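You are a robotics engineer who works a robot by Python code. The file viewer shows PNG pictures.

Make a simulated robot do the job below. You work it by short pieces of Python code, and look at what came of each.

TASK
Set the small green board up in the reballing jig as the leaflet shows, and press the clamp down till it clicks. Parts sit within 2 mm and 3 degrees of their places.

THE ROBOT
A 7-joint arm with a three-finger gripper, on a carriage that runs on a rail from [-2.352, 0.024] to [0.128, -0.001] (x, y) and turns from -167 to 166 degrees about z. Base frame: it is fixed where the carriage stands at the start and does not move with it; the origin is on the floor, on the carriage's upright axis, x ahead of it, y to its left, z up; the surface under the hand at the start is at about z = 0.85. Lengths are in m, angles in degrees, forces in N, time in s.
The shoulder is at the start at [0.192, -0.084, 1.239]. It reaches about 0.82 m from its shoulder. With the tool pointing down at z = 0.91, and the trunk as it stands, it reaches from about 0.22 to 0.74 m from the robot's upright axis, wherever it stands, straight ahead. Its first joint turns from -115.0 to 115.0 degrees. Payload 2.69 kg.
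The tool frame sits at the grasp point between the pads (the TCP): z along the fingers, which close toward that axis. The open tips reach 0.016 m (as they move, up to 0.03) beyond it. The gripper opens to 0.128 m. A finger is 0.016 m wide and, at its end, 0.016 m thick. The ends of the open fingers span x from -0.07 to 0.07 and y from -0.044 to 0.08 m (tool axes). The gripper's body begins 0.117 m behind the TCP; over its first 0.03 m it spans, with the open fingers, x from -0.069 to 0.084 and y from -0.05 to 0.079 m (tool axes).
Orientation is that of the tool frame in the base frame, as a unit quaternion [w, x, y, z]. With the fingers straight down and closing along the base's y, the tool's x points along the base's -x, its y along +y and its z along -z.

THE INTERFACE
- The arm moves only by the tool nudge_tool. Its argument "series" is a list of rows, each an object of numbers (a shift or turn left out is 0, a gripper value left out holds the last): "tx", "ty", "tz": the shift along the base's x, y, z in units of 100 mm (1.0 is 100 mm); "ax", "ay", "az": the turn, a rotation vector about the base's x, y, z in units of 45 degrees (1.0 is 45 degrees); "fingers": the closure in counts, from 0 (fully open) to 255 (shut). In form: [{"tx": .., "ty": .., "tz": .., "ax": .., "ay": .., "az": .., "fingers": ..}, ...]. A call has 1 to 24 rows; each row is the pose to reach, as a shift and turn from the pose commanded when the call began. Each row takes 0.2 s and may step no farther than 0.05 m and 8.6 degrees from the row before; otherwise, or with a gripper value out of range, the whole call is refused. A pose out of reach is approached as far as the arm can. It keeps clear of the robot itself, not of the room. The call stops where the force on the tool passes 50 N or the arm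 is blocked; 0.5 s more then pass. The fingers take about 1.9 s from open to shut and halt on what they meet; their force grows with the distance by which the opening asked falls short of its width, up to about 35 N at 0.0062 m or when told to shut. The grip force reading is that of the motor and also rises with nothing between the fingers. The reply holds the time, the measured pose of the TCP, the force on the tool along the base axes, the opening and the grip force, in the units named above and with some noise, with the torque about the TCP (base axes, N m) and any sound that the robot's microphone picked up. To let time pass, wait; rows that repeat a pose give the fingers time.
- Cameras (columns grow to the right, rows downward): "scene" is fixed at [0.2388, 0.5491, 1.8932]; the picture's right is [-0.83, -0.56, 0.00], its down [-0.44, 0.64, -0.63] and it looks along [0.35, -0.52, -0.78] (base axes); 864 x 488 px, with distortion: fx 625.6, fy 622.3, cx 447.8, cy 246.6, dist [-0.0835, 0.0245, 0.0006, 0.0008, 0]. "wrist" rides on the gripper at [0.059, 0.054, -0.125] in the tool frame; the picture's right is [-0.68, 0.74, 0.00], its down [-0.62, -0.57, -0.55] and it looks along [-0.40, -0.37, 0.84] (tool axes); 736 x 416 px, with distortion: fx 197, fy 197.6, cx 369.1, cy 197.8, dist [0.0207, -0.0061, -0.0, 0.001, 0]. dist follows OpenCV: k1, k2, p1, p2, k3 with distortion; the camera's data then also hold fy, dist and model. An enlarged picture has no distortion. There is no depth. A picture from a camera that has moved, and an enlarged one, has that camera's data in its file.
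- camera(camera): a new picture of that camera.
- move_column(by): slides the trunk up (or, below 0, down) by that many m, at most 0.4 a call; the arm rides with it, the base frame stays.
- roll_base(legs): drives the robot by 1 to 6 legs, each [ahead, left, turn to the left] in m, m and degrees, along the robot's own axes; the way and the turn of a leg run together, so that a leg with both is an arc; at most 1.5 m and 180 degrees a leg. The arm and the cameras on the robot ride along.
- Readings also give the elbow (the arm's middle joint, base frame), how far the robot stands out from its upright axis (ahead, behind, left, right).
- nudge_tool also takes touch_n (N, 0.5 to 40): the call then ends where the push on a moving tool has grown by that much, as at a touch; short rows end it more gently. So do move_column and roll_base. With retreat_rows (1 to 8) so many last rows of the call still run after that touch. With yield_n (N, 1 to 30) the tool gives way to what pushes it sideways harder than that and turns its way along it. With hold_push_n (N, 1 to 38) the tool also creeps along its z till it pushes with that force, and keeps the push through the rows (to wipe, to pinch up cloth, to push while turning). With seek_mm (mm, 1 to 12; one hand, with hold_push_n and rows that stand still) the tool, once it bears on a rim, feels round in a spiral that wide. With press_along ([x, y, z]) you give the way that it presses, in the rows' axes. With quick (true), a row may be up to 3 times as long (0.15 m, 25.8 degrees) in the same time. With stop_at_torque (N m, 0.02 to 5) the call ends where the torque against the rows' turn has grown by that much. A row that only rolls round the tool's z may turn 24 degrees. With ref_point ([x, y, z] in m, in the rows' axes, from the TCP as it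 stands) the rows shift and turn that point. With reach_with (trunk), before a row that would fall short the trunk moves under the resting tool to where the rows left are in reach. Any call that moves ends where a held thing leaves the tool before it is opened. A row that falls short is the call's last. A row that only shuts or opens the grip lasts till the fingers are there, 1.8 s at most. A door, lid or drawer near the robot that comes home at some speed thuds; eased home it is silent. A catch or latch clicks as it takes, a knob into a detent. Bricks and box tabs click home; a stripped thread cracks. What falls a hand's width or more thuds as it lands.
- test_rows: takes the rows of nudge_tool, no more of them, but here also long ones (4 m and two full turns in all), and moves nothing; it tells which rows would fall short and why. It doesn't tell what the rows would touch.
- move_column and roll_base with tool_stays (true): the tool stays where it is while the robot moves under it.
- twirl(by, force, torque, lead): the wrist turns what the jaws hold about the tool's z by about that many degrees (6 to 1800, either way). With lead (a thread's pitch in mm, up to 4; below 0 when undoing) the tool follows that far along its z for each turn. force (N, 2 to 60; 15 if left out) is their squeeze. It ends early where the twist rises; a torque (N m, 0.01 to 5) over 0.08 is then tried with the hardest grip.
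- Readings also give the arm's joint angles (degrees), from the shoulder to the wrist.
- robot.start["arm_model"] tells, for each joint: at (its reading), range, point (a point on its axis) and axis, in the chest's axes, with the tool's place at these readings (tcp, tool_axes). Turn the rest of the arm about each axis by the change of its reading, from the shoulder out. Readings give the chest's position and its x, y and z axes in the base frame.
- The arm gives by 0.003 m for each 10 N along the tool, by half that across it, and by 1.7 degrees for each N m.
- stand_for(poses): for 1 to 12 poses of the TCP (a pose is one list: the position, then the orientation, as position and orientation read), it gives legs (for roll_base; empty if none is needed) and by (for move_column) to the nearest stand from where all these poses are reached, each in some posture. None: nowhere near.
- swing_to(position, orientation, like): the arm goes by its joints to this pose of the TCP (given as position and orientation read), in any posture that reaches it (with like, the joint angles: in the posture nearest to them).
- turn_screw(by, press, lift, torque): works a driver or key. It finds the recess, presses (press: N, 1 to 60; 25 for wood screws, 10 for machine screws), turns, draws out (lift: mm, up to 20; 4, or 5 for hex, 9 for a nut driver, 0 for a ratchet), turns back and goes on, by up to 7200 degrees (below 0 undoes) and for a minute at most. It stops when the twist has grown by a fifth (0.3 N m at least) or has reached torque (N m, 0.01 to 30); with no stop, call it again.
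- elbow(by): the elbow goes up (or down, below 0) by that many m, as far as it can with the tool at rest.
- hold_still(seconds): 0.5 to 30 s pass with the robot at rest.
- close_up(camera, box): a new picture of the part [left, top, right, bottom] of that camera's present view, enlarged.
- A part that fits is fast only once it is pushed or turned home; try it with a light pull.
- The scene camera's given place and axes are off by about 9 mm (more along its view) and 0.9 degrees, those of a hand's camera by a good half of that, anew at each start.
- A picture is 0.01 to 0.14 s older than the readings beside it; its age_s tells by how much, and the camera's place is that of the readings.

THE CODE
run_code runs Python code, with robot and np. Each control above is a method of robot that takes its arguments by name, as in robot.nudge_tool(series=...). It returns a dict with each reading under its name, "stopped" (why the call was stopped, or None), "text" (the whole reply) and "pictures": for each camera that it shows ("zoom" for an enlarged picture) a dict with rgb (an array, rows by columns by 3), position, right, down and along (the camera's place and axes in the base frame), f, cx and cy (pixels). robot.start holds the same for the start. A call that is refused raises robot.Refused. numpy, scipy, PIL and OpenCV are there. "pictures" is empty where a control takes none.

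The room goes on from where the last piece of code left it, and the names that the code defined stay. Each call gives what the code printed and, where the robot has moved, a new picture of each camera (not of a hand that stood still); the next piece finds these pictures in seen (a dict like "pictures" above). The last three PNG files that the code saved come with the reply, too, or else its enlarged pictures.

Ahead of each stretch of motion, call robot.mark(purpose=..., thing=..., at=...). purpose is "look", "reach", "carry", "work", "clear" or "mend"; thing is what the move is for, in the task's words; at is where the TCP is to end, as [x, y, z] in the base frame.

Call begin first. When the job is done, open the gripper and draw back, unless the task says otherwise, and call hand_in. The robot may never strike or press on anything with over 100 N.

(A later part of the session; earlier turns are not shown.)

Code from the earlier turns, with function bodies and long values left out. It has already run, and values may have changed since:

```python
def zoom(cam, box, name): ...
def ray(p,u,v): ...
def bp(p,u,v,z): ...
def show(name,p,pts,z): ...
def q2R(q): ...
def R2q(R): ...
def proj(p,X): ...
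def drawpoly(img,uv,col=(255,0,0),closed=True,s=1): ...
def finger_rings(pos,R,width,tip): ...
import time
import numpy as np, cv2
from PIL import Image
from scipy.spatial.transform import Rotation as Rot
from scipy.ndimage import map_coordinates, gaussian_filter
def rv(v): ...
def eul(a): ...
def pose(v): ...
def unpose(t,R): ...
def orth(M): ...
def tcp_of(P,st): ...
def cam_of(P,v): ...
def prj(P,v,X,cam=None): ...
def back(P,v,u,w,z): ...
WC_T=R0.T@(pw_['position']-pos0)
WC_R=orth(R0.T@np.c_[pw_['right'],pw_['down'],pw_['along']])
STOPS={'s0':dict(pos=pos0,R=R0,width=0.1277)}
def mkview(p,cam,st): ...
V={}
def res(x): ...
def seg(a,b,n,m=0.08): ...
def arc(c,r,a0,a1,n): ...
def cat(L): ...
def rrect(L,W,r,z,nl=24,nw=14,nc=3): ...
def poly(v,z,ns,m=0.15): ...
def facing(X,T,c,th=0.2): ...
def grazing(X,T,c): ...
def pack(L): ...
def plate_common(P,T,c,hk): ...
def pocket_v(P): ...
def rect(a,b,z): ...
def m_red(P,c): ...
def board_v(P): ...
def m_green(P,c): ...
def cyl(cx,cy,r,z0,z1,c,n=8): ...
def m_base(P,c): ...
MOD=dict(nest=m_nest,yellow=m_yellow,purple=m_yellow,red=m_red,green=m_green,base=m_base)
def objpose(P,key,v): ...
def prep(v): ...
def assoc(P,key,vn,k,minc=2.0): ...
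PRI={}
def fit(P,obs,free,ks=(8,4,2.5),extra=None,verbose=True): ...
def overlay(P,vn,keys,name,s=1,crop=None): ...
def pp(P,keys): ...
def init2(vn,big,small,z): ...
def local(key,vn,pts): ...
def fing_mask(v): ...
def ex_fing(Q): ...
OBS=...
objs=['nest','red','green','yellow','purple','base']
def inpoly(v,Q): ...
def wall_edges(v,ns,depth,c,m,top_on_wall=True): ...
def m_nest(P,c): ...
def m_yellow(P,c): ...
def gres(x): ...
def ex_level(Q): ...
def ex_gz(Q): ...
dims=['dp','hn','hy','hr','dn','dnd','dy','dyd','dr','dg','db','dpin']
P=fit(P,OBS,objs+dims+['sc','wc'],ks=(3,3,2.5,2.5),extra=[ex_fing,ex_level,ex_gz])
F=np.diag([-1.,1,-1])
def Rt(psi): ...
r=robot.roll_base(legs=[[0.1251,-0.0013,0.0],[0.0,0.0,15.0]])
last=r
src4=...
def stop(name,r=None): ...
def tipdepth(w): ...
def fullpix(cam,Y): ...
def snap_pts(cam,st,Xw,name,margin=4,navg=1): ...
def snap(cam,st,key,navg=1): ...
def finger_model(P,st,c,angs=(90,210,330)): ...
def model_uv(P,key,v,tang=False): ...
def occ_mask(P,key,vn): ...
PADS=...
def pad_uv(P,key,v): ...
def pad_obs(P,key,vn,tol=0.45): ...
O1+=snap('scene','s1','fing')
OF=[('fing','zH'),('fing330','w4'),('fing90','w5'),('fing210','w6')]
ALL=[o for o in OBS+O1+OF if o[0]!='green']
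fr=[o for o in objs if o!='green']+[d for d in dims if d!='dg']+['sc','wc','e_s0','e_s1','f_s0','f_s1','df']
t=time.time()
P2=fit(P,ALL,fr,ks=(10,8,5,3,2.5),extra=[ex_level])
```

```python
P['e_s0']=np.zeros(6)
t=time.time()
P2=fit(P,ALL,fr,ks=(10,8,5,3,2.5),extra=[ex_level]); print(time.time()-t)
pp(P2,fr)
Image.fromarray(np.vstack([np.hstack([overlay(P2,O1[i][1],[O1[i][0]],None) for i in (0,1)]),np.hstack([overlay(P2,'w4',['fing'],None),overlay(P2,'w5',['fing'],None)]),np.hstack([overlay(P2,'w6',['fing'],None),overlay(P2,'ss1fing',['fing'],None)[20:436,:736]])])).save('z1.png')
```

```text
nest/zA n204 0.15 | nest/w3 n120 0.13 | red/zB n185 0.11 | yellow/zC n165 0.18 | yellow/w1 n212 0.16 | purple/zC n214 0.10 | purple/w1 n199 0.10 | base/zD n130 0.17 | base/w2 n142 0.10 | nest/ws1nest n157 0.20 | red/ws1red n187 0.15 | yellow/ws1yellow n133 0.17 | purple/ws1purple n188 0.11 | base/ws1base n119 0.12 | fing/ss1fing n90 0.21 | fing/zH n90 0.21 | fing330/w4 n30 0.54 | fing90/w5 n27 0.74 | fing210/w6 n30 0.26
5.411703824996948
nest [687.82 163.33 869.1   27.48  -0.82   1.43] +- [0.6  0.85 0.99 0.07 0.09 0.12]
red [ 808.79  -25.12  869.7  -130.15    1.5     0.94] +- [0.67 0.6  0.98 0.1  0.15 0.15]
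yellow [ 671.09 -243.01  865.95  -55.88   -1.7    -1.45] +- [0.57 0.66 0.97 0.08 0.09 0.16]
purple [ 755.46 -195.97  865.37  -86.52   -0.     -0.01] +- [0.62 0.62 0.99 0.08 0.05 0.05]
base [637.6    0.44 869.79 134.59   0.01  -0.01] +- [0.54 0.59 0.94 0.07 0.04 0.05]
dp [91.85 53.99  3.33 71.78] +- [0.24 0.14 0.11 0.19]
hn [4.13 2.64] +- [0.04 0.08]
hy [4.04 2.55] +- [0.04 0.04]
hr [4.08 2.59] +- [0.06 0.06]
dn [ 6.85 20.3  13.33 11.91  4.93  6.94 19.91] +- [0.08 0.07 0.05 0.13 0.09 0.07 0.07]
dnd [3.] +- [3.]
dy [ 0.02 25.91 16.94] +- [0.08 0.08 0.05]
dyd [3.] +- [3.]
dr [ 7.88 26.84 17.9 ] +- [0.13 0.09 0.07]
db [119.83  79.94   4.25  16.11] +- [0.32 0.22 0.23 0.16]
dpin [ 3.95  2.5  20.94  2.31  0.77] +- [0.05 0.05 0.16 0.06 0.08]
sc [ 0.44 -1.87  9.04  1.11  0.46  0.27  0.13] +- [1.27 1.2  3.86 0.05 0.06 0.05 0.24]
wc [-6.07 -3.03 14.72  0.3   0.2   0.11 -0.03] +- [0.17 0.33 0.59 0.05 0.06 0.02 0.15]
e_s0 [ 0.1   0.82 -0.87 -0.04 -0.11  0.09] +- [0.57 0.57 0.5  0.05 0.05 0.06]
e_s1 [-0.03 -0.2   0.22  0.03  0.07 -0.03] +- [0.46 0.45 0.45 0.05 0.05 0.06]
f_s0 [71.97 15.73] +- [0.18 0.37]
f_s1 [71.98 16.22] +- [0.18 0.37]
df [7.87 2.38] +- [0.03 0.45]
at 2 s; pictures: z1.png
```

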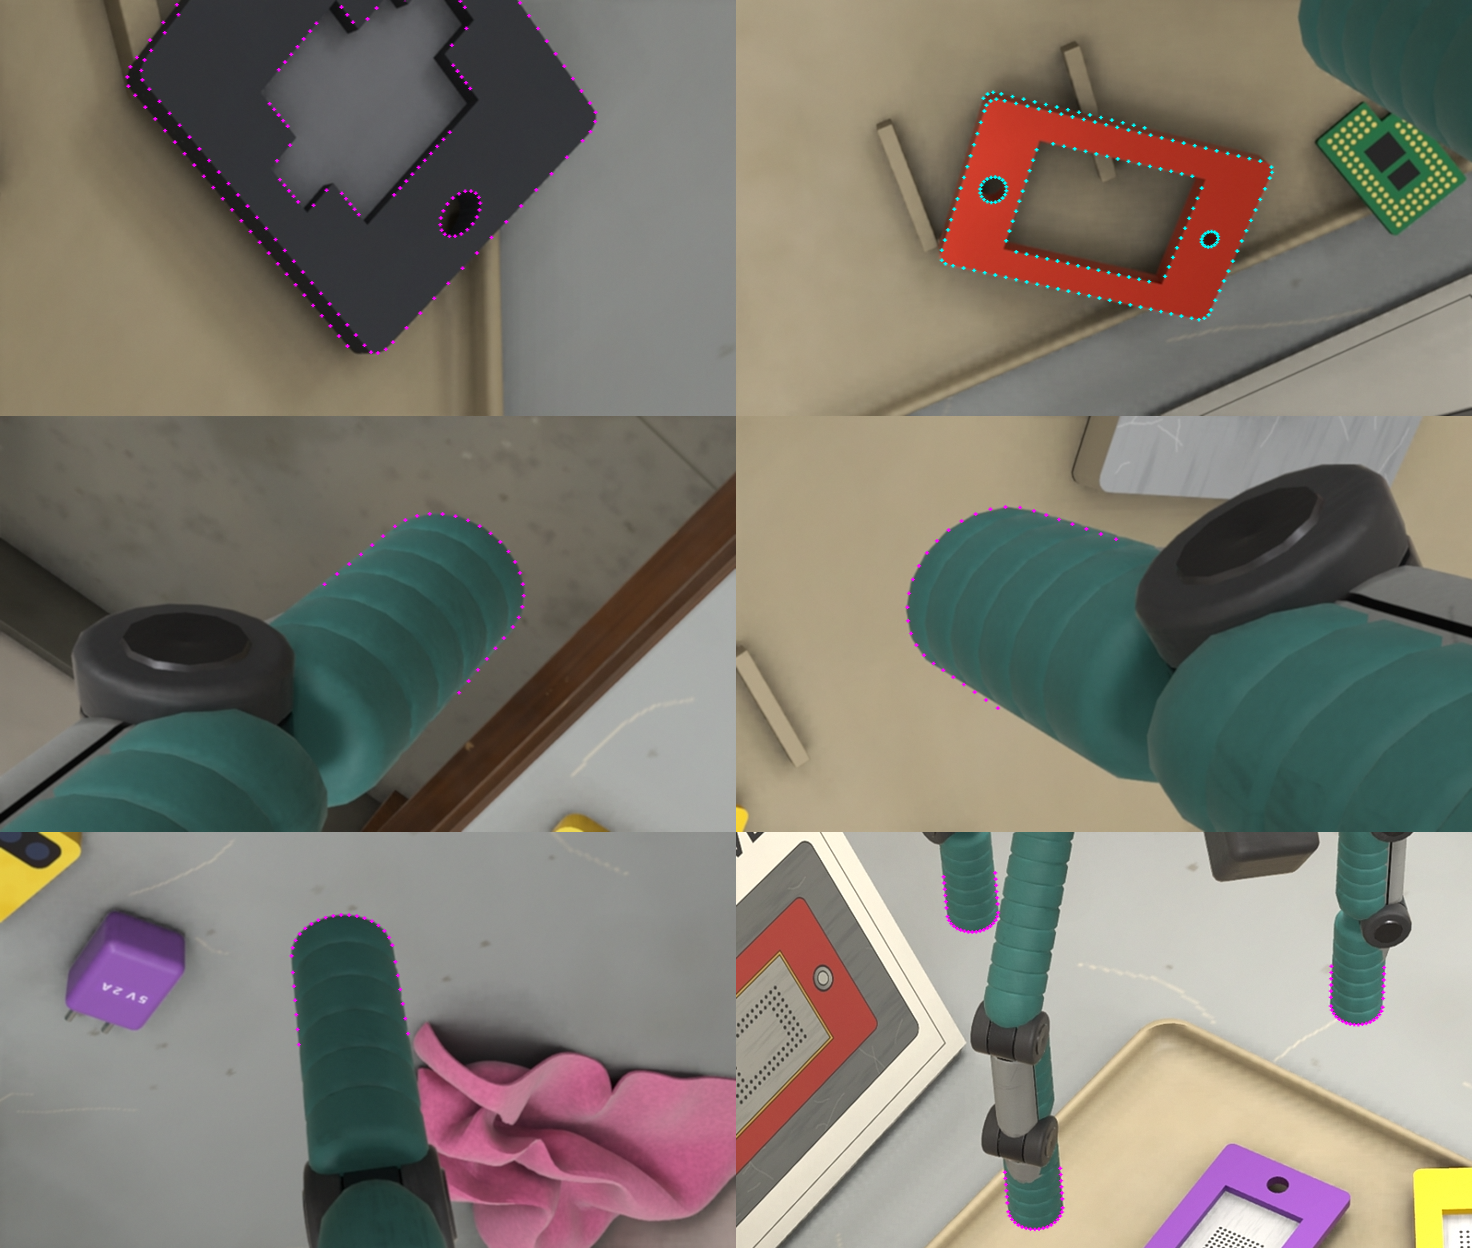

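```python
MOD.update(nest=m_nest,yellow=m_yellow,purple=m_yellow)
P=P2; P['dy'][0]=0.004; PRI['dy']=(np.array([0.004,0.026,0.017]),[0.00003,0.001,0.001]); P['tc']=np.zeros(3); PRI['tc']=(np.zeros(3),[0.0005,0.0005,0.0002])
def tcp_of(P,st):
    t,R=STOPS[st]['pos'],STOPS[st]['R']; d=P['e_'+st]
    return t+d[:3]+R@P['tc'], rv(d[3:])@R
P=fit(P,ALL,fr,ks=(3,2.5),extra=[ex_level]); pp(P,['nest','base','dn','dnd','dy','dyd','dp'])
def cur():
    p=robot.camera(camera='wrist')['pictures']['wrist']
    R=orth(np.c_[p['right'],p['down'],p['along']])@WC_R.T; return p['position']-R@WC_T+R@P['tc'],R
def bez(C,s):
    C=[np.array(c,float) for c in C]
    while len(C)>1: C=[a*(1-s)+b*s for a,b in zip(C[:-1],C[1:])]
    return C[0]
FING=[0]
def mkrows(p0,R0,p1,R1,via=(),fingers=None,n=None,rw=(0,1),fw=(0,1),turn=None,vmax=0.04,amax=8.2):
    C=[p0]+list(via)+[p1]; ss=np.linspace(0,1,201); pts=np.array([bez(C,s) for s in ss]); al=np.r_[0,np.cumsum(np.linalg.norm(np.diff(pts,axis=0),axis=1))]
    D=R1@R0.T
    yaw=np.arctan2(D[1,0]-D[0,1],D[0,0]+D[1,1])
    if turn is not None and np.sign(turn)!=np.sign(yaw): yaw+=np.sign(turn)*2*np.pi
    tilt=Rot.from_matrix(D@rv([0,0,-yaw])).as_rotvec()
    def prof(t,a=0.22):
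        t=np.clip(t,0,1); return np.where(t<a,t*t/(2*a),np.where(t>1-a,1-a-(1-t)**2/(2*a),t-a/2))/(1-a)
    for N in ([n] if n else range(2,80)):
        t=np.arange(N+1)/N; s=prof(t)
        pos=np.array([bez(C,np.interp(x*al[-1],al,ss)) if al[-1]>0 else p0 for x in s]); sr=prof((t-rw[0])/(rw[1]-rw[0]),0.12)
        Rs=[rv(tilt*x)@rv([0,0,yaw*x]) for x in sr]
        dv=np.linalg.norm(np.diff(pos,axis=0),axis=1).max(); da=max(np.degrees(Rot.from_matrix(b@a.T).magnitude()) for a,b in zip(Rs[:-1],Rs[1:]))
        if dv<=vmax and da<=amax: break
    fs=None if fingers is None else FING[0]+(fingers-FING[0])*np.clip((t-fw[0])/(fw[1]-fw[0]),0,1)
    return pos,Rs,fs
def torows(pos,Rs,fs,i0,i1):
    rows=[]
    for i in range(i0+1,i1+1):
        d=(pos[i]-pos[i0])/0.1; a=np.degrees(Rot.from_matrix(Rs[i]@Rs[i0].T).as_rotvec())/45
        row=dict(tx=d[0],ty=d[1],tz=d[2],ax=a[0],ay=a[1],az=a[2])
        if fs is not None: row['fingers']=round(fs[i])
        rows.append({k:float(v) for k,v in row.items()})
    return rows
def brief(r):
    print({k:r[k] for k in ('stopped','time_s','position','ft_force','moment','width','grasp_force','joint angles')})
    known=('time_s','position','orientation','ft_force','moment','width','grasp_force','joint angles','elbow','trunk travel','robot x','stands out','chest')
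    ex=[l for l in r['text'].split('\n') if not l.startswith(known)]
    if ex: print('  >>',ex)
def go(p1,R1,test=False,opts={},**kw):
    global last
    p0,R0=cur(); pos,Rs,fs=mkrows(p0,R0,np.array(p1),R1,**kw); N=len(pos)-1
    if test: print(N,robot.test_rows(series=torows(pos,Rs,fs,0,N)[::-(N//24+1)][::-1])['text']); return
    for i0 in range(0,N,24):
        last=robot.nudge_tool(series=torows(pos,Rs,fs,i0,min(N,i0+24)),**opts); brief(last)
        if last['stopped']: break
    if fs is not None: FING[0]=fs[-1]
    p,R=cur(); print('rows',N,'err mm',((p-p1)*1000).round(2),'deg',np.degrees(Rot.from_matrix(R@R1.T).as_rotvec()).round(2))
    return last
def plate_grasp(key,T,flip=False,tip=0.026,clear=0.0005):
    t,R=pose(P[key]); Rg=R@rv([0,0,np.pi]) if flip else R
    Rr=(P['dp'][1]+0.016)/1.5
    return t+Rg@np.array([0,P['dp'][1]/2+0.008-Rr,-T+clear+tip]),Rg@F
pg,Rg=plate_grasp('nest',0.007); print(pg)
go(pg+[0,0,0.035],Rg,via=[pg+[0,-0.02,0.17]],fingers=62,test=True)
```

```text
nest/zA n207 0.14 | nest/w3 n119 0.15 | red/zB n185 0.11 | yellow/zC n151 0.16 | yellow/w1 n184 0.13 | purple/zC n214 0.13 | purple/w1 n189 0.13 | base/zD n130 0.19 | base/w2 n142 0.11 | nest/ws1nest n157 0.21 | red/ws1red n187 0.16 | yellow/ws1yellow n133 0.21 | purple/ws1purple n173 0.12 | base/ws1base n119 0.12 | fing/ss1fing n90 0.19 | fing/zH n90 0.21 | fing330/w4 n30 0.57 | fing90/w5 n27 0.68 | fing210/w6 n30 0.26
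nest [687.81 163.38 869.04  27.48  -0.82   1.42] +- [0.6  0.85 0.98 0.07 0.1  0.11]
base [637.56   0.46 869.76 134.59   0.01  -0.  ] +- [0.54 0.59 0.94 0.07 0.04 0.05]
dn [ 6.86 20.32 13.33 11.92  4.92  6.96 19.91] +- [0.08 0.08 0.05 0.13 0.09 0.08 0.07]
dnd [3.8] +- [0.11]
dy [ 3.99 25.94 16.99] +- [0.03 0.08 0.05]
dyd [3.36] +- [0.11]
dp [91.86 53.99  3.33 71.8 ] +- [0.24 0.14 0.11 0.19]
[0.6932 0.1525 0.8882]
11 every row is in reach
at 2 s; pictures: scene, wrist
```

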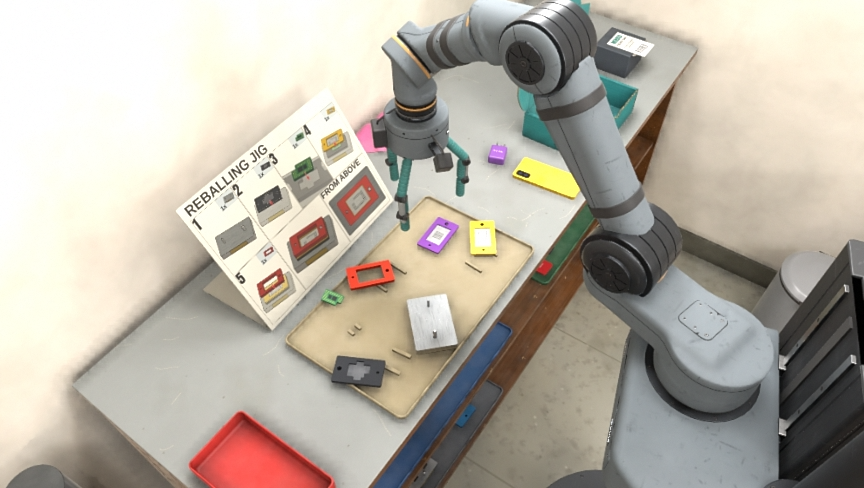

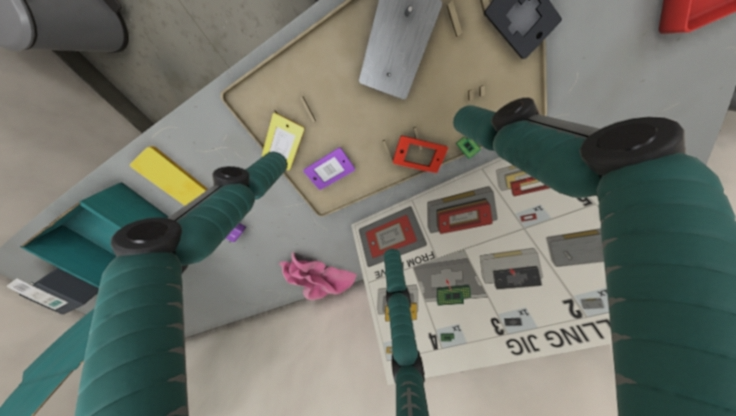

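```python
robot.mark(purpose='reach',thing='dark nest plate',at=[float(x) for x in pg])
go(pg+[0,0,0.035],Rg,via=[pg+[0,-0.02,0.17]],fingers=62)
print(stop('s2'))
O2=[]
for k in objs: O2+=snap('wrist','s2',k)
for k in ('fing90','fing210','fing330'): O2+=snap('wrist','s2',k)
O2+=snap('scene','s2','fing')
def sheet(P,O,name,cols=2,sc=1.0):
    ims=[cv2.resize(overlay(P,vn,[k],None),(int(736*sc),int(416*sc)),interpolation=cv2.INTER_AREA) for k,vn in O]
    while len(ims)%cols: ims.append(ims[0]*0)
    Image.fromarray(np.vstack([np.hstack(ims[i:i+cols]) for i in range(0,len(ims),cols)])).save(name)
print(O2); sheet(P,O2,'z1.png',3,0.7)
```

```text
{'stopped': None, 'time_s': 5.0, 'position': [0.6957, 0.152, 0.9233], 'ft_force': [1.4, 0.3, 0.0], 'moment': [-0.01, 0.05, 0.01], 'width': 0.0966, 'grasp_force': 0.0, 'joint angles': [14.4, -19.3, 53.4, 102.7, -3.5, 27.1, -17.6]}
  >> ["joints allow a turn about the tool's z of: [200.0, -160.0]"]
rows 11 err mm [ 0.77  0.62 -0.27] deg [-0.16  0.1   0.13]
(array([0.6939, 0.1531, 0.923 ]), array([[-0.8861, -0.4636, -0.0004],
       [-0.4634,  0.8858,  0.0258],
       [-0.0116,  0.0231, -0.9997]]))
[('nest', 'ws2nest'), ('red', 'ws2red'), ('green', 'ws2green'), ('yellow', 'ws2yellow'), ('purple', 'ws2purple'), ('base', 'ws2base'), ('fing90', 'ws2fing90'), ('fing210', 'ws2fing210'), ('fing330', 'ws2fing330'), ('fing', 'ss2fing')]
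at 5 s; pictures: scene, wrist, z1.png
```

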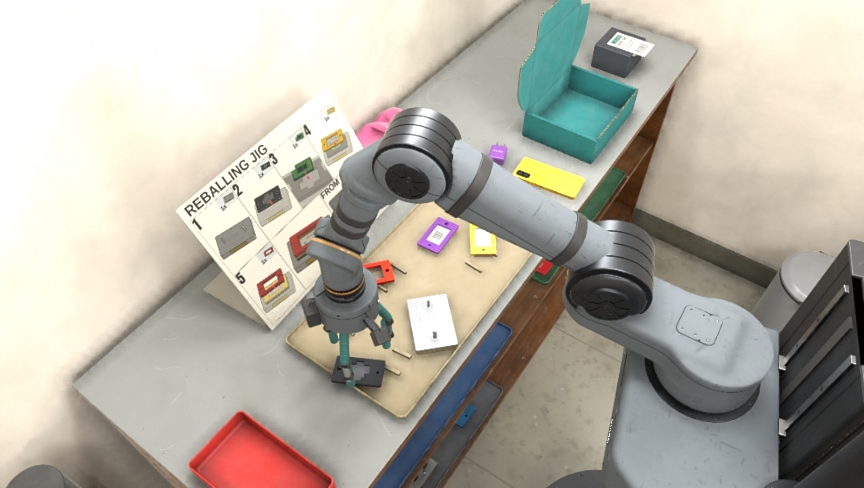

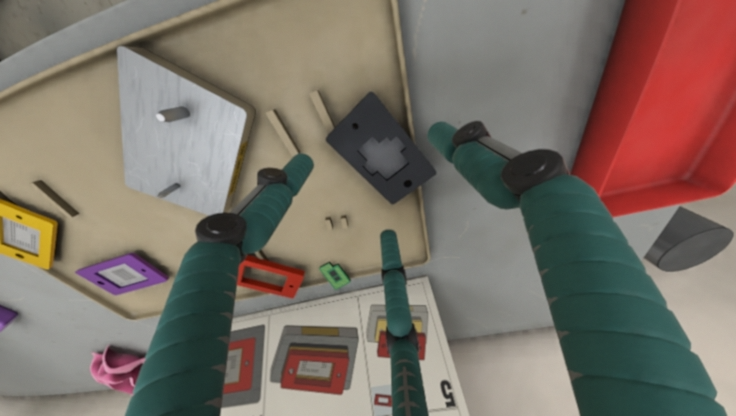

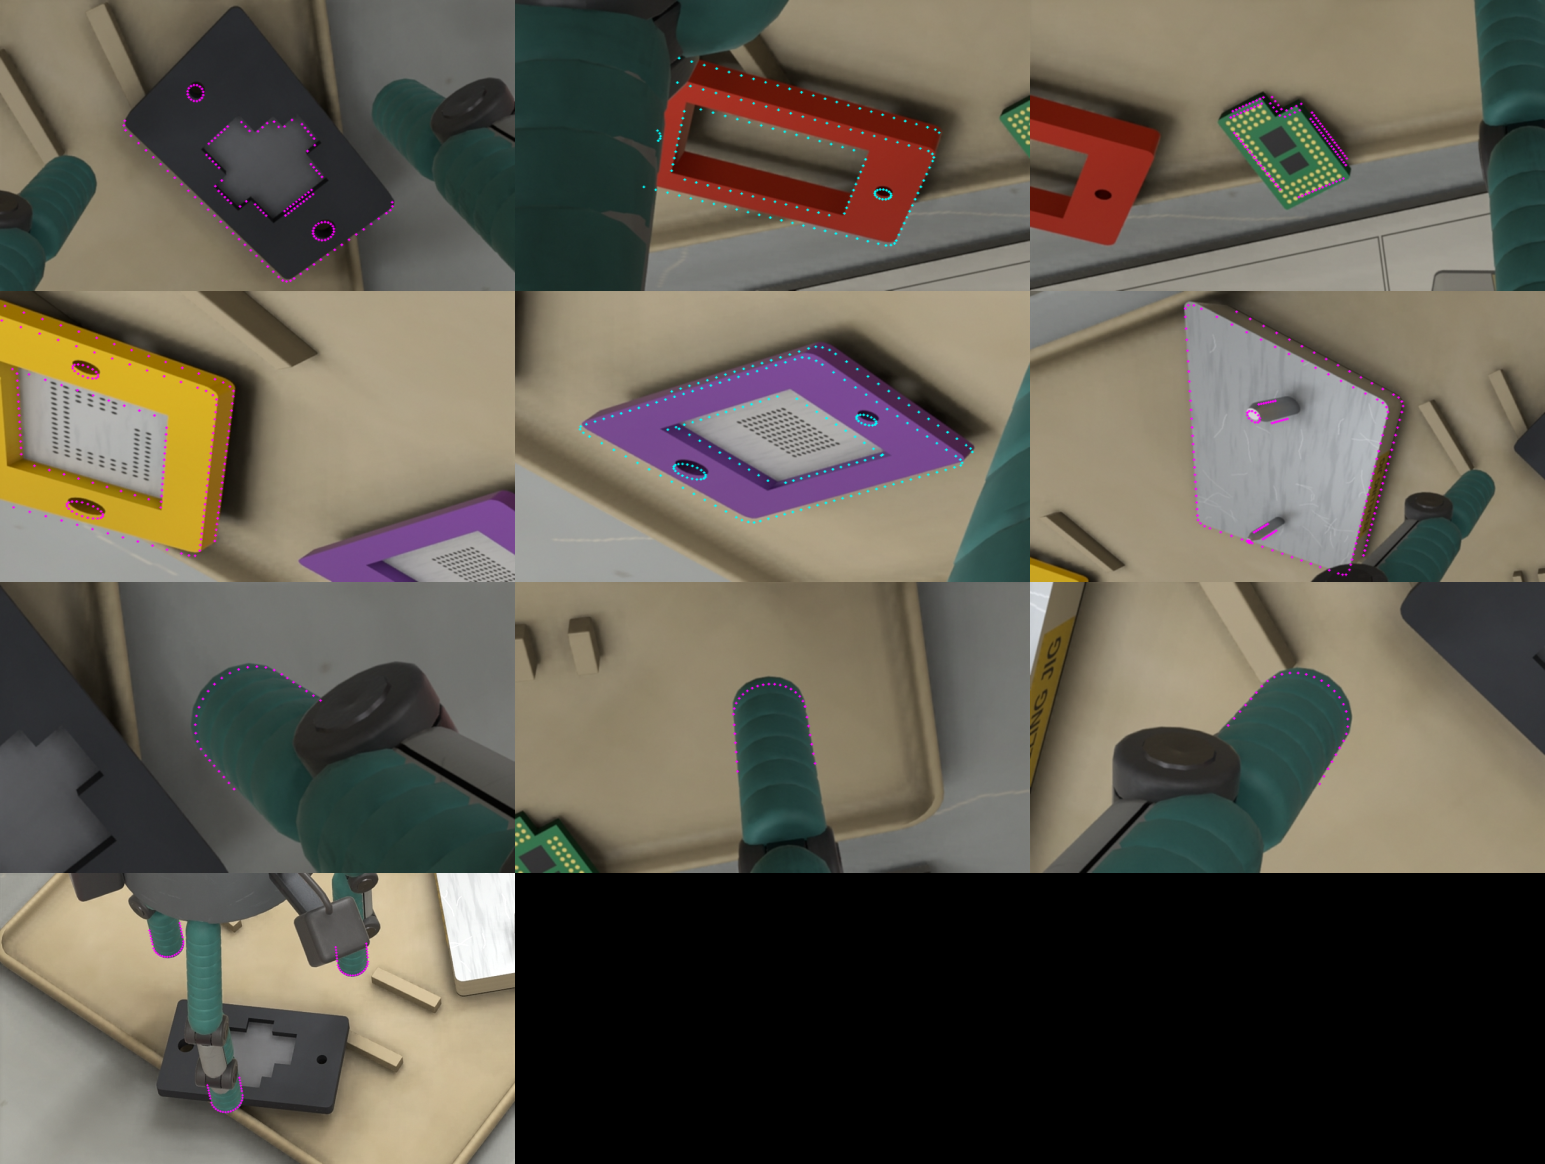

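```python
PRI['e_']=(np.zeros(6),np.r_[0.0012,0.0012,0.0004,np.radians([0.08,0.08,0.12])]); PRI.pop('e_s1')
def fpri(st): PRI['f_'+st]=(np.array([STOPS[st]['width']/2+0.008,tipdepth(STOPS[st]['width'])]),[0.0005,0.003])
fpri('s2')
ALL+= [o for o in O2 if o[0]!='green']+[('nest','ss2fing')]
fr+=['e_s2','f_s2']
P=fit(P,[o for o in ALL if 's2' in o[1]],['e_s2','f_s2'],ks=(12,8),verbose=False)
P=fit(P,ALL,fr,ks=(5,3,2.5),extra=[ex_level]); pp(P,fr)
for st in ('s1','s2'): print(st,STOPS[st]['pos'],tcp_of(P,st)[0])
```

```text
nest/zA n206 0.18 | nest/w3 n119 0.13 | red/zB n185 0.13 | yellow/zC n151 0.19 | yellow/w1 n184 0.21 | purple/zC n214 0.19 | purple/w1 n189 0.16 | base/zD n130 0.29 | base/w2 n142 0.16 | nest/ws1nest n158 0.19 | red/ws1red n187 0.16 | yellow/ws1yellow n132 0.23 | purple/ws1purple n173 0.16 | base/ws1base n118 0.13 | fing/ss1fing n90 0.22 | fing/zH n90 0.24 | fing330/w4 n30 0.64 | fing90/w5 n27 0.77 | fing210/w6 n30 0.20 | nest/ws2nest n151 0.18 | red/ws2red n150 0.21 | yellow/ws2yellow n174 0.21 | purple/ws2purple n206 0.11 | base/ws2base n176 0.20 | fing90/ws2fing90 n29 1.10 | fing210/ws2fing210 n30 0.37 | fing330/ws2fing330 n30 0.79 | fing/ss2fing n85 0.66 | nest/ss2fing n172 0.15
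nest [687.56 163.35 868.92  27.47  -0.79   1.52] +- [0.72 0.8  0.61 0.07 0.07 0.09]
red [ 808.48  -25.16  869.46 -130.19    1.47    0.9 ] +- [0.74 0.71 0.6  0.09 0.08 0.08]
yellow [ 670.81 -243.12  865.44  -55.89   -1.65   -1.45] +- [0.71 0.73 0.64 0.07 0.05 0.08]
purple [ 755.27 -196.11  864.74  -86.54   -0.02   -0.01] +- [0.72 0.71 0.63 0.07 0.04 0.04]
base [637.26   0.41 869.63 134.57  -0.01   0.  ] +- [0.67 0.68 0.6  0.07 0.04 0.04]
dp [91.85 53.97  3.32 71.8 ] +- [0.17 0.1  0.09 0.13]
hn [4.13 2.64] +- [0.03 0.04]
hy [4.06 2.58] +- [0.03 0.03]
hr [4.08 2.59] +- [0.06 0.05]
dn [ 6.89 20.31 13.33 11.93  4.92  6.94 19.9 ] +- [0.07 0.05 0.04 0.09 0.07 0.06 0.06]
dnd [3.78] +- [0.09]
dy [ 4.03 25.92 16.96] +- [0.02 0.06 0.04]
dyd [3.31] +- [0.04]
dr [ 7.96 26.86 17.92] +- [0.06 0.06 0.05]
db [119.87  79.93   4.21  14.49] +- [0.22 0.15 0.2  0.14]
dpin [ 3.95  2.49 20.95  2.31  0.77] +- [0.04 0.04 0.1  0.05 0.07]
sc [ 0.61 -3.37  7.27  1.03  0.46  0.27  0.28] +- [1.28 1.   2.92 0.04 0.06 0.05 0.18]
wc [-6.05 -3.08 14.71  0.29  0.19  0.1   0.04] +- [0.13 0.3  0.47 0.04 0.05 0.02 0.11]
e_s0 [-0.15  0.75 -0.84 -0.   -0.05  0.07] +- [0.69 0.72 0.39 0.04 0.04 0.06]
e_s1 [-0.25 -0.32  0.11  0.07  0.11 -0.04] +- [0.66 0.65 0.32 0.04 0.04 0.06]
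f_s0 [71.95 15.77] +- [0.13 0.36]
f_s1 [71.97 16.12] +- [0.14 0.36]
df [7.88 2.41] +- [0.02 0.39]
e_s2 [ 0.44 -0.7   0.03 -0.03 -0.08 -0.01] +- [0.7  0.79 0.34 0.04 0.04 0.06]
f_s2 [56.24 24.68] +- [0.1  0.37]
s1 [ 0.7111 -0.077   1.1143] [ 0.7108 -0.0773  1.1144]
s2 [0.6939 0.1531 0.923 ] [0.6944 0.1524 0.923 ]
at 5 s; pictures: none, as the robot has not moved
```

```python
pg,Rg=plate_grasp('nest',0.007,tip=0.0279,clear=0.0012)
def go_from(st,p1,R1,**kw):
    # move by the difference between the wanted and the fitted pose
    pe,Re=tcp_of(P,st); pc,Rc=cur()
    kw['via']=[np.array(v)-pe+pc for v in kw.get('via',())]
    return go(np.array(p1)-pe+pc,R1@Re.T@Rc,**kw)
go_from('s2',pg,Rg,n=4,fingers=76)
print(pg,stop('s3')); fpri('s3'); 
def tipdepth(w): return 0.030-0.072+np.sqrt(0.072**2-(w/2+0.008-0.0292)**2)
P['f_s3'][1]=tipdepth(last['width']); fpri('s3')
O3=[]
for k in ('nest','base','fing90','fing210','fing330'): O3+=snap('wrist','s3',k)
O3+=snap('scene','s3','fing')
P=fit(P,O3,['e_s3','f_s3'],ks=(10,6,3,2.5)); pp(P,['e_s3','f_s3'])
def rel(key,st):
    t,R=pose(P[key]); tt,Rt_=tcp_of(P,st); Rf=Rt_@F; return unpose(Rf.T@(t-tt),Rf.T@R)
SC6=np.array([1000]*3+[57.296]*3)
print('nest in hand',rel('nest','s3')*SC6, tcp_of(P,'s3')[0])
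```

```text
{'stopped': None, 'time_s': 6.3, 'position': [0.6921, 0.1521, 0.892], 'ft_force': [-0.9, 0.1, 0.1], 'moment': [0.0, -0.01, 0.01], 'width': 0.0896, 'grasp_force': 0.1, 'joint angles': [14.8, -19.7, 58.5, 101.9, 0.2, 22.0, -18.5]}
  >> ["joints allow a turn about the tool's z of: [200.0, -160.0]"]
rows 4 err mm [-2.34 -0.29  0.67] deg [ 0.26 -0.09  0.05]
[0.6929 0.1523 0.8907] (array([0.6902, 0.1528, 0.8913]), array([[-0.8867, -0.4623, -0.0001],
       [-0.462 ,  0.8862,  0.035 ],
       [-0.0161,  0.0311, -0.9994]]))
nest/ws3nest n155 0.14 | base/ws3base n174 0.11 | fing90/ws3fing90 n27 1.03 | fing210/ws3fing210 n30 0.29 | fing330/ws3fing330 n29 0.54 | fing/ss3fing n90 0.36
e_s3 [ 0.96 -0.28  0.12  0.03 -0.04  0.02] +- [0.04 0.03 0.06 0.03 0.04 0.02]
f_s3 [52.75 25.91] +- [0.02 0.05]
nest in hand [  1.4871  10.5736 -22.9145  -0.0811   0.1873  -0.2709] [0.6911 0.1525 0.8915]
at 6 s; pictures: scene, wrist, 069_zoom.png, 070_zoom.png, 071_zoom.png
```

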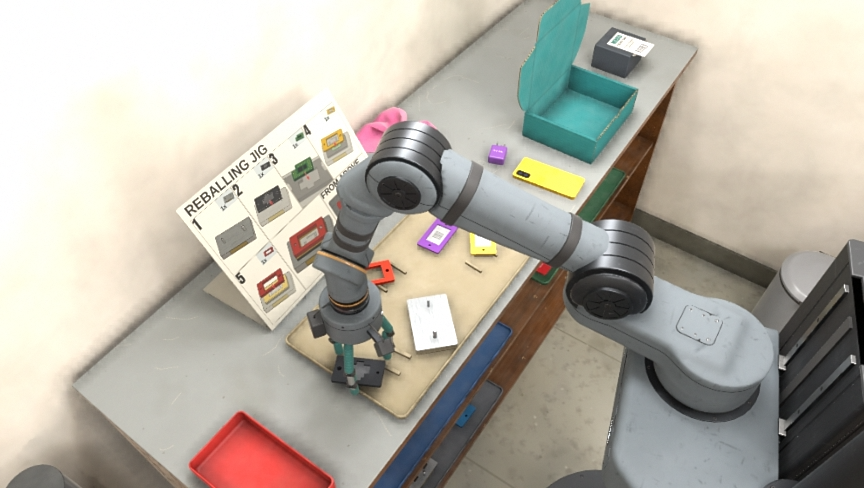

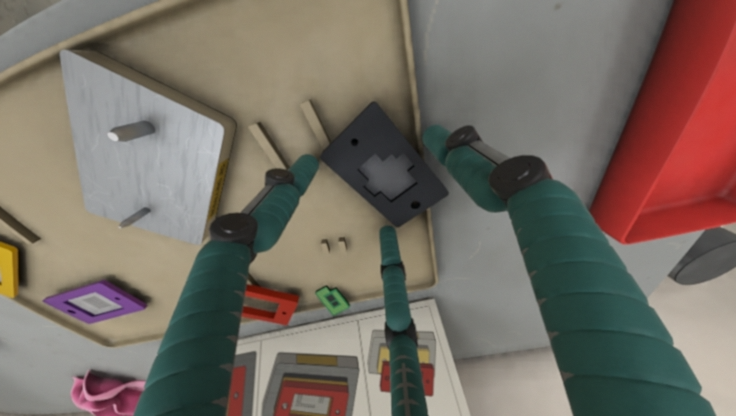

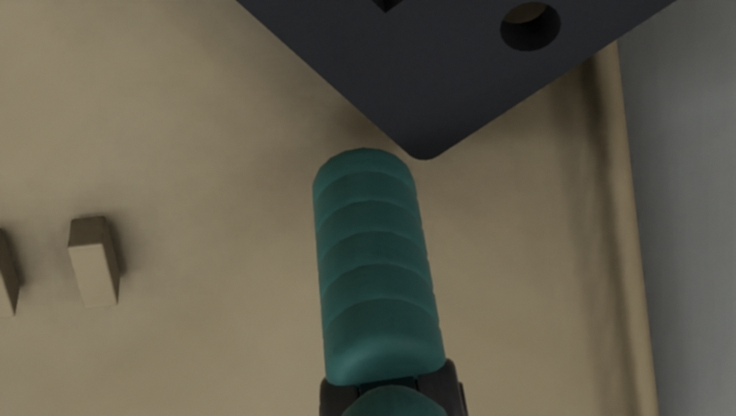

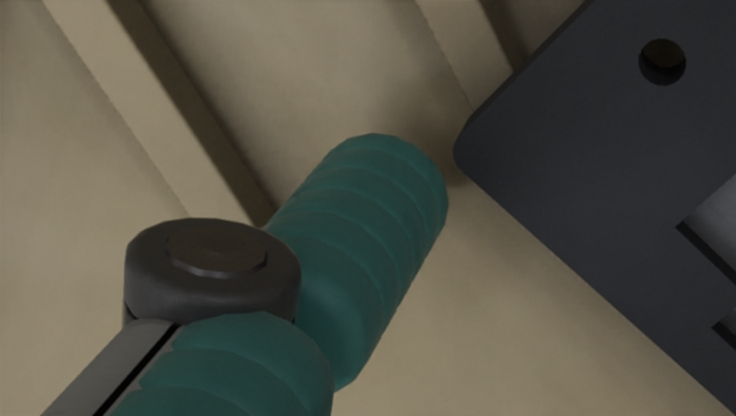

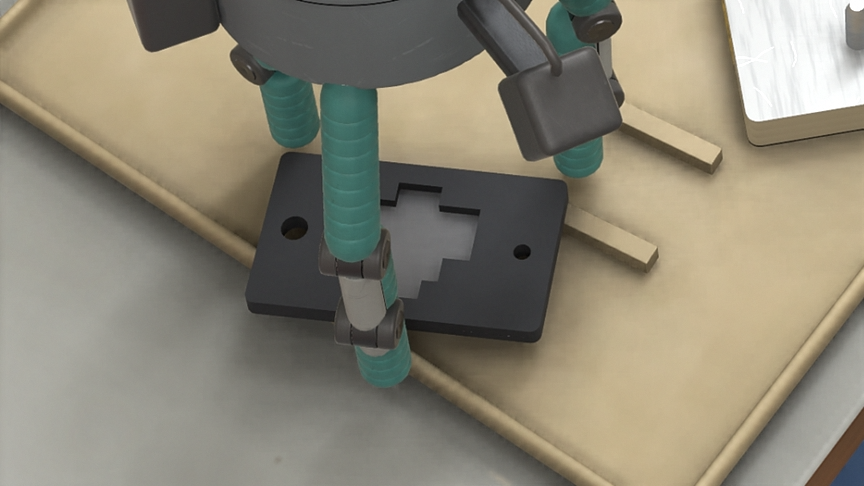

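```python
def row(d=(0,0,0),a=(0,0,0),f=None):
    r=dict(tx=d[0]*10,ty=d[1]*10,tz=d[2]*10,ax=np.degrees(a[0])/45,ay=np.degrees(a[1])/45,az=np.degrees(a[2])/45)
    if f is not None: r['fingers']=f; FING[0]=f
    return {k:float(v) for k,v in r.items()}
def nudge(rows,**o):
    global last
    last=robot.nudge_tool(series=rows,**o); brief(last); return last
d=pg-tcp_of(P,'s3')[0]; print(d)
nudge([row(d,f=83),row(d,f=90),row(d,f=97),row(d,f=104),row(d,f=120),row(d,f=120)])
def look(st,wk,sk=('fing',),fing=True):
    stop(st); fpri(st); O=[]
    for k in list(wk)+(['fing90','fing210','fing330'] if fing else []): O+=snap('wrist',st,k)
    for k in sk: O+=snap('scene',st,k)
    return O
P['nest@h']=np.array([0,0.01165,-0.0221,0,0,0])
O4=look('s4',['nest@h','base'])
O4+=[('nest@h','ss4fing')]
P=fit(P,O4,['e_s4','f_s4','nest@h'],ks=(10,6,3,2.5)); pp(P,['e_s4','f_s4','nest@h']); print(tcp_of(P,'s4')[0], rel('nest','s4')*SC6)
sheet(P,O4[:6],'z1.png',2,0.9)
```

```text
[ 0.0018 -0.0001 -0.0008]
{'stopped': None, 'time_s': 7.9, 'position': [0.694, 0.152, 0.8926], 'ft_force': [-0.2, 0.4, 0.7], 'moment': [0.0, 0.01, -0.01], 'width': 0.0768, 'grasp_force': 30.6, 'joint angles': [14.8, -19.6, 58.7, 101.4, 0.1, 22.3, -18.7]}
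  >> ['mean force: [0.34, -0.03, 0.41]', "joints allow a turn about the tool's z of: [200.0, -160.0]"]
nest@h/ws4nest n143 0.14 | base/ws4base n178 0.14 | fing90/ws4fing90 n29 0.86 | fing210/ws4fing210 n23 0.37 | fing330/ws4fing330 n22 0.81 | fing/ss4fing n66 0.44 | nest@h/ss4fing n161 0.13
e_s4 [ 1.45 -0.28  0.03  0.08 -0.03  0.06] +- [0.07 0.07 0.14 0.04 0.05 0.03]
f_s4 [46.05 27.86] +- [0.02 0.07]
nest@h [ -0.02  11.59 -22.72  -0.02   0.18  -0.23] +- [0.06 0.06 0.14 0.08 0.14 0.15]
[0.6925 0.1527 0.891 ] [  0.1438  11.0412 -22.4508  -0.1021   0.1573  -0.2247]
at 8 s; pictures: scene, wrist, z1.png
```

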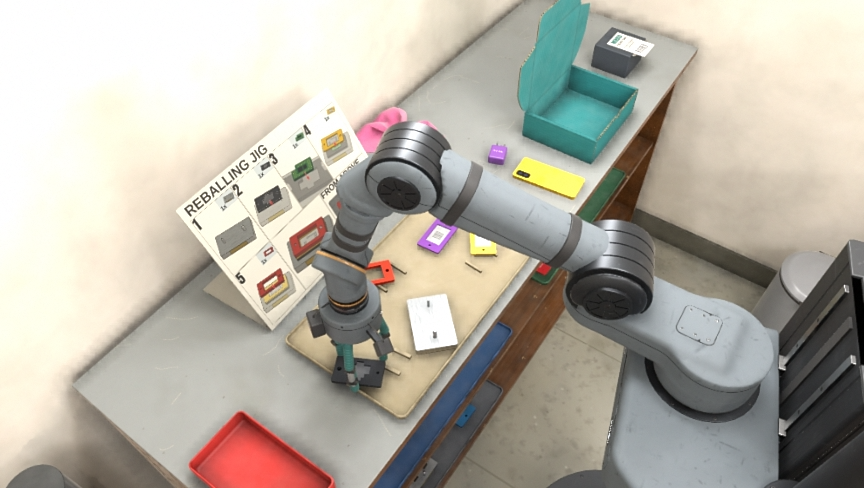

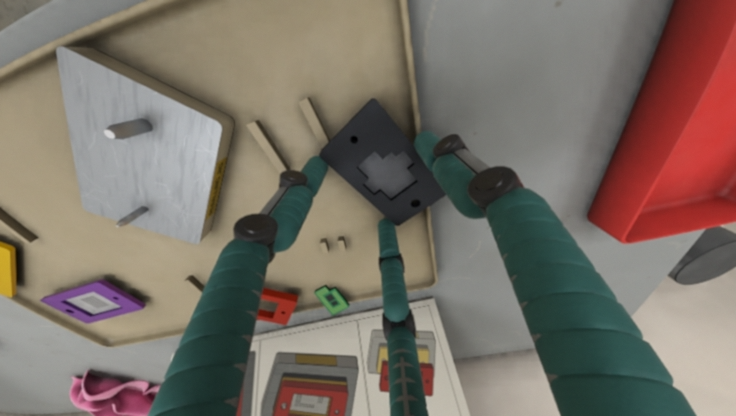

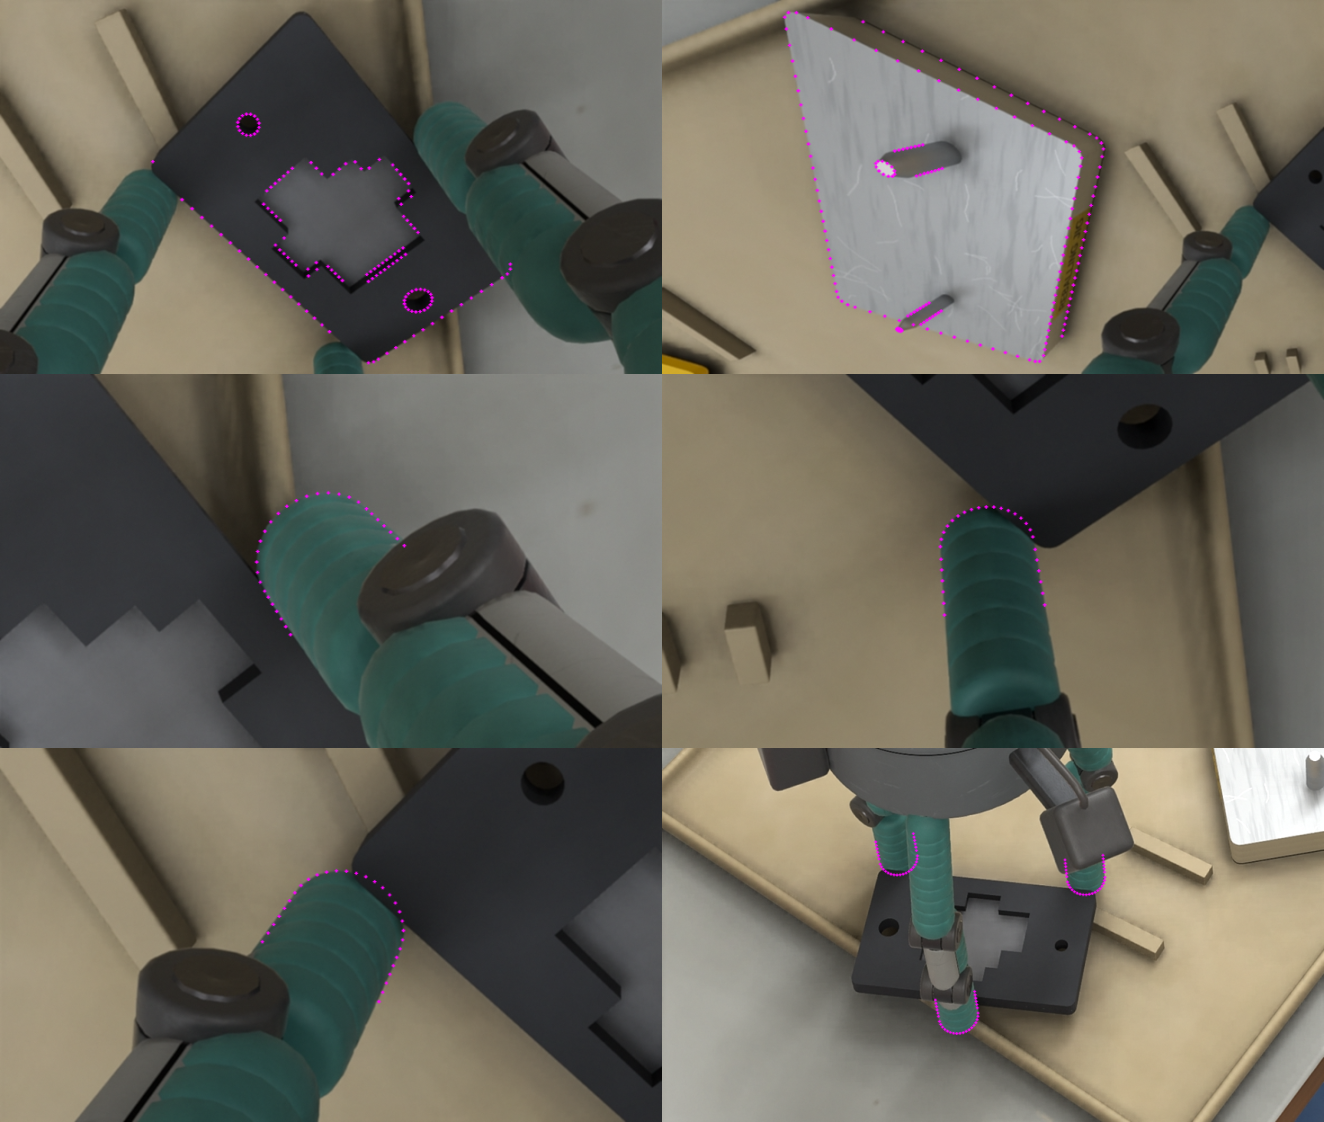

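```python
def place_pose(hkey,ztop,ref='base'):
    tb,Rb=pose(P[ref]); th,Rh=pose(P[hkey]); Rf=Rb@Rh.T
    return tb+Rb@np.array([0,0,ztop])-Rf@th, Rf@F
pe,Re=place_pose('nest@h',0.007)
robot.mark(purpose='carry',thing='dark nest plate',at=[float(x) for x in pe])
p1,R1=place_pose('nest@h',0.007+0.021+0.005); p0=tcp_of(P,'s4')[0]
go_from('s4',p1,R1,via=[p0+[0,0,0.08],p1+[0,0,0.05]],rw=(0.1,0.95),vmax=0.03)
O5=look('s5',['nest@h','base','red','yellow','purple','green'],sk=('base',))
O5+=[('nest@h','ss5base'),('fing','ss5base')]
print(O5); sheet(P,[o for o in O5 if o[0] in('nest@h','base')],'z1.png',2,1)
```

```text
{'stopped': 'stopped in row 6: the held thing left the tool; the commanded pose is now the measured one', 'time_s': 9.4, 'position': [0.6872, 0.1284, 0.9369], 'ft_force': [0.3, 0.2, 0.3], 'moment': [0.02, -0.01, -0.02], 'width': 0.0675, 'grasp_force': 0.0, 'joint angles': [19.7, -23.4, 50.4, 105.9, -2.1, 27.2, -43.9]}
  >> ["joints allow a turn about the tool's z of: [230.0, -130.0]", 'stopped in row 6: the held thing left the tool; the commanded pose is now the measured one']
rows 18 err mm [ 41.52 119.34  11.09] deg [  1.13   1.46 -83.32]
[('nest@h', 'ws5nest'), ('base', 'ws5base'), ('red', 'ws5red'), ('purple', 'ws5purple'), ('green', 'ws5green'), ('fing90', 'ws5fing90'), ('fing210', 'ws5fing210'), ('fing330', 'ws5fing330'), ('base', 'ss5base'), ('nest@h', 'ss5base'), ('fing', 'ss5base')]
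at 9 s; pictures: scene, wrist, z1.png
```

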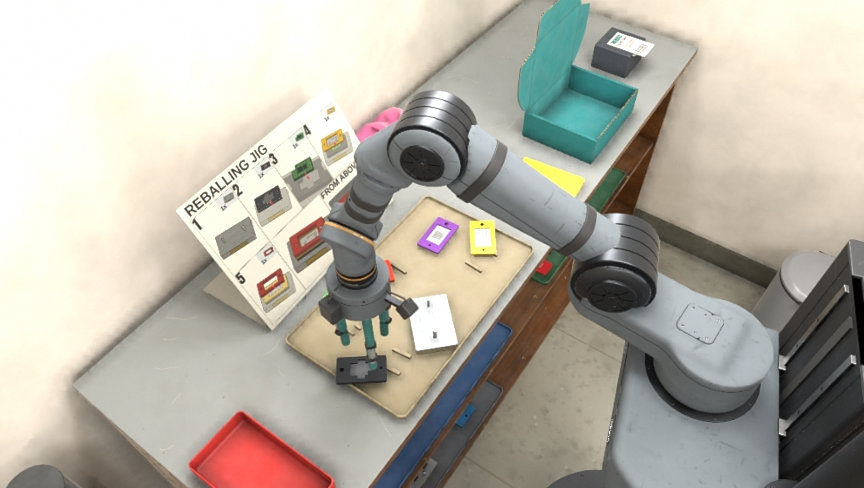

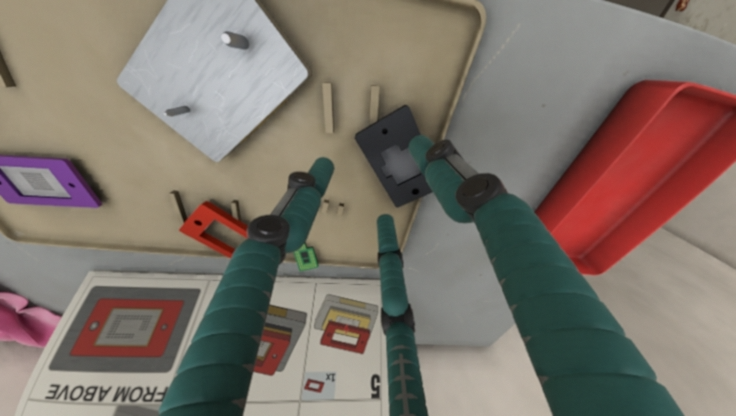

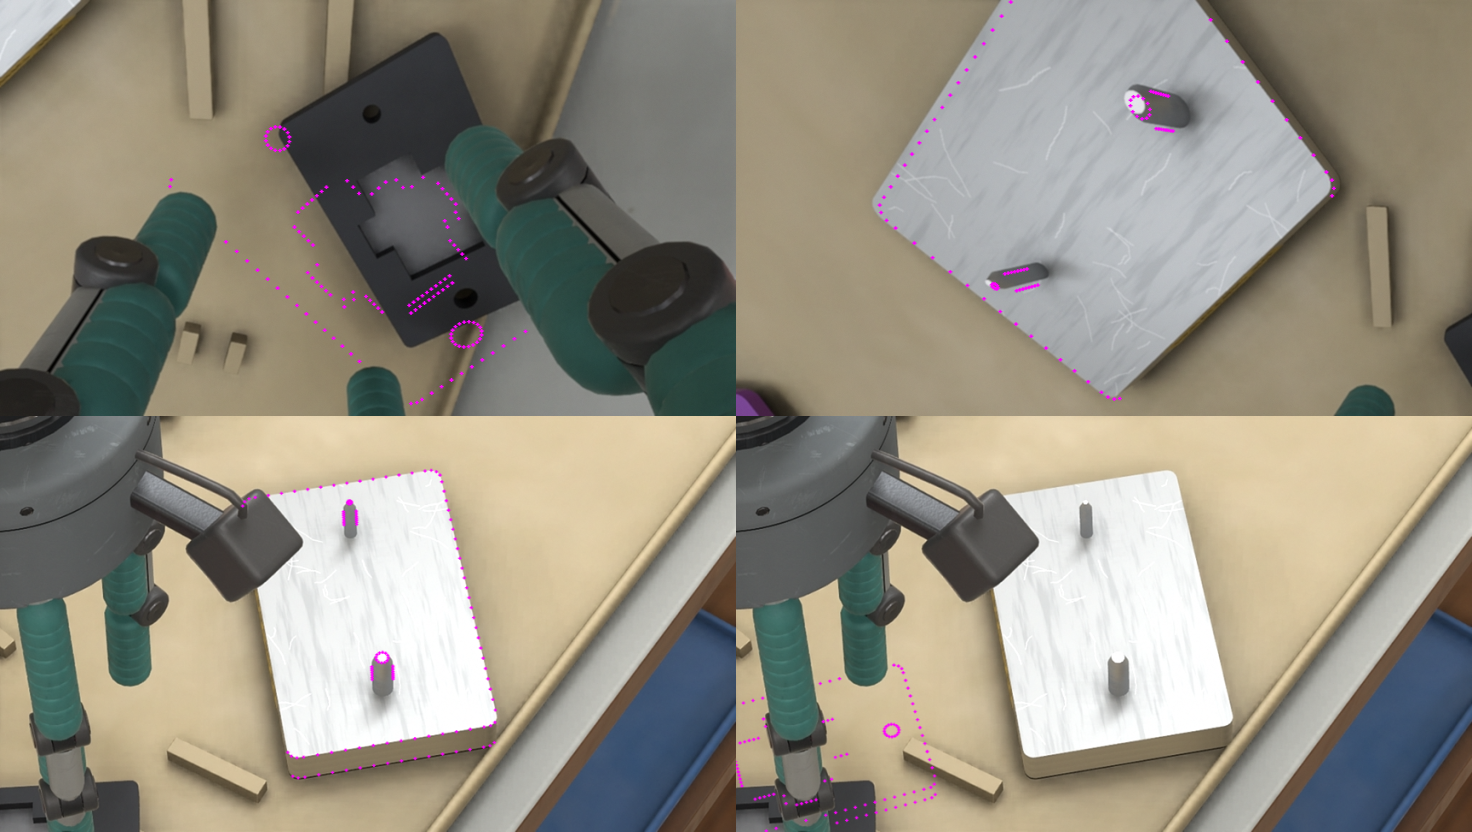

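```python
Pn=dict(P); 
P=fit(P,[o for o in O5 if o[0] in('base','red','purple') and o[1][0]=='w'],['e_s5'],ks=(12,8,4,2.5)); pp(P,['e_s5'])
P['nest@1'],_=init2('ws5nest',(466,298),(372,113),0.869)
O5n=[('nest@1','ws5nest')]+snap('scene','s5','nest@1')
P=fit(P,O5n,['nest@1'],ks=(12,8,4,2.5)); pp(P,['nest','nest@1'])
sheet(P,O5n,'z1.png')
# finger profile: silhouette offsets along the finger, loaded (s4) and free (s3, s5)
def profile(st,ang):
    vn='w%sfing%d'%(st,ang); v=V[vn]; g=prep(v); cam=cam_of(P,v); t,R=tcp_of(P,st); c=R.T@(cam[0]-t); Rr,tip=P['f_'+st]
    cx,cy=Rr*np.cos(np.radians(ang)),Rr*np.sin(np.radians(ang)); d=np.array([cx,cy])-c[:2]; d/=np.linalg.norm(d); u=np.array([-d[1],d[0],0])
    zz=tip+np.arange(-0.045,0.03,0.0002); ss=np.arange(-0.016,0.016,0.0001)
    X=np.array([cx,cy,0])+zz[:,None,None]*np.array([0,0,1])+ss[None,:,None]*u
    uv=prj(P,v,X.reshape(-1,3)@R.T+t).reshape(len(zz),len(ss),2).astype(np.float32)
    im=cv2.remap(v['rgb'],uv[...,0],uv[...,1],cv2.INTER_LINEAR); im=np.clip(im*1.5,0,255).astype(np.uint8)
    im[::6,80]=255; im[::6,240]=255; im[225,::6]=255
    return im
P=fit(P,[o for o in O5 if o[0][:4]=='fing' and o[1][0]=='w'],['f_s5'],ks=(6,3)); pp(P,['f_s5'])
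Image.fromarray(np.vstack([np.hstack([profile(st,a) for a in (90,210,330)]) for st in ('s3','s4','s5')])).save('z2.png')
```

```text
base/ws5base n100 0.14 | red/ws5red n124 0.26 | purple/ws5purple n165 0.17
e_s5 [ 0.74  0.82 -0.31  0.09 -0.07  0.06] +- [0.06 0.06 0.09 0.01 0.02 0.01]
nest@1/ws5nest n151 0.16 | nest@1/ss5nest n167 0.14
nest [687.56 163.35 868.92  27.47  -0.79   1.52] 
nest@1 [685.48 157.75 868.69  38.05  -1.06   1.46] +- [0.05 0.03 0.09 0.06 0.12 0.15]
fing90/ws5fing90 n29 1.29 | fing210/ws5fing210 n30 0.39 | fing330/ws5fing330 n30 0.77
f_s5 [41.65 28.82] +- [0.03 0.06]
at 9 s; pictures: z1.png, z2.png
```

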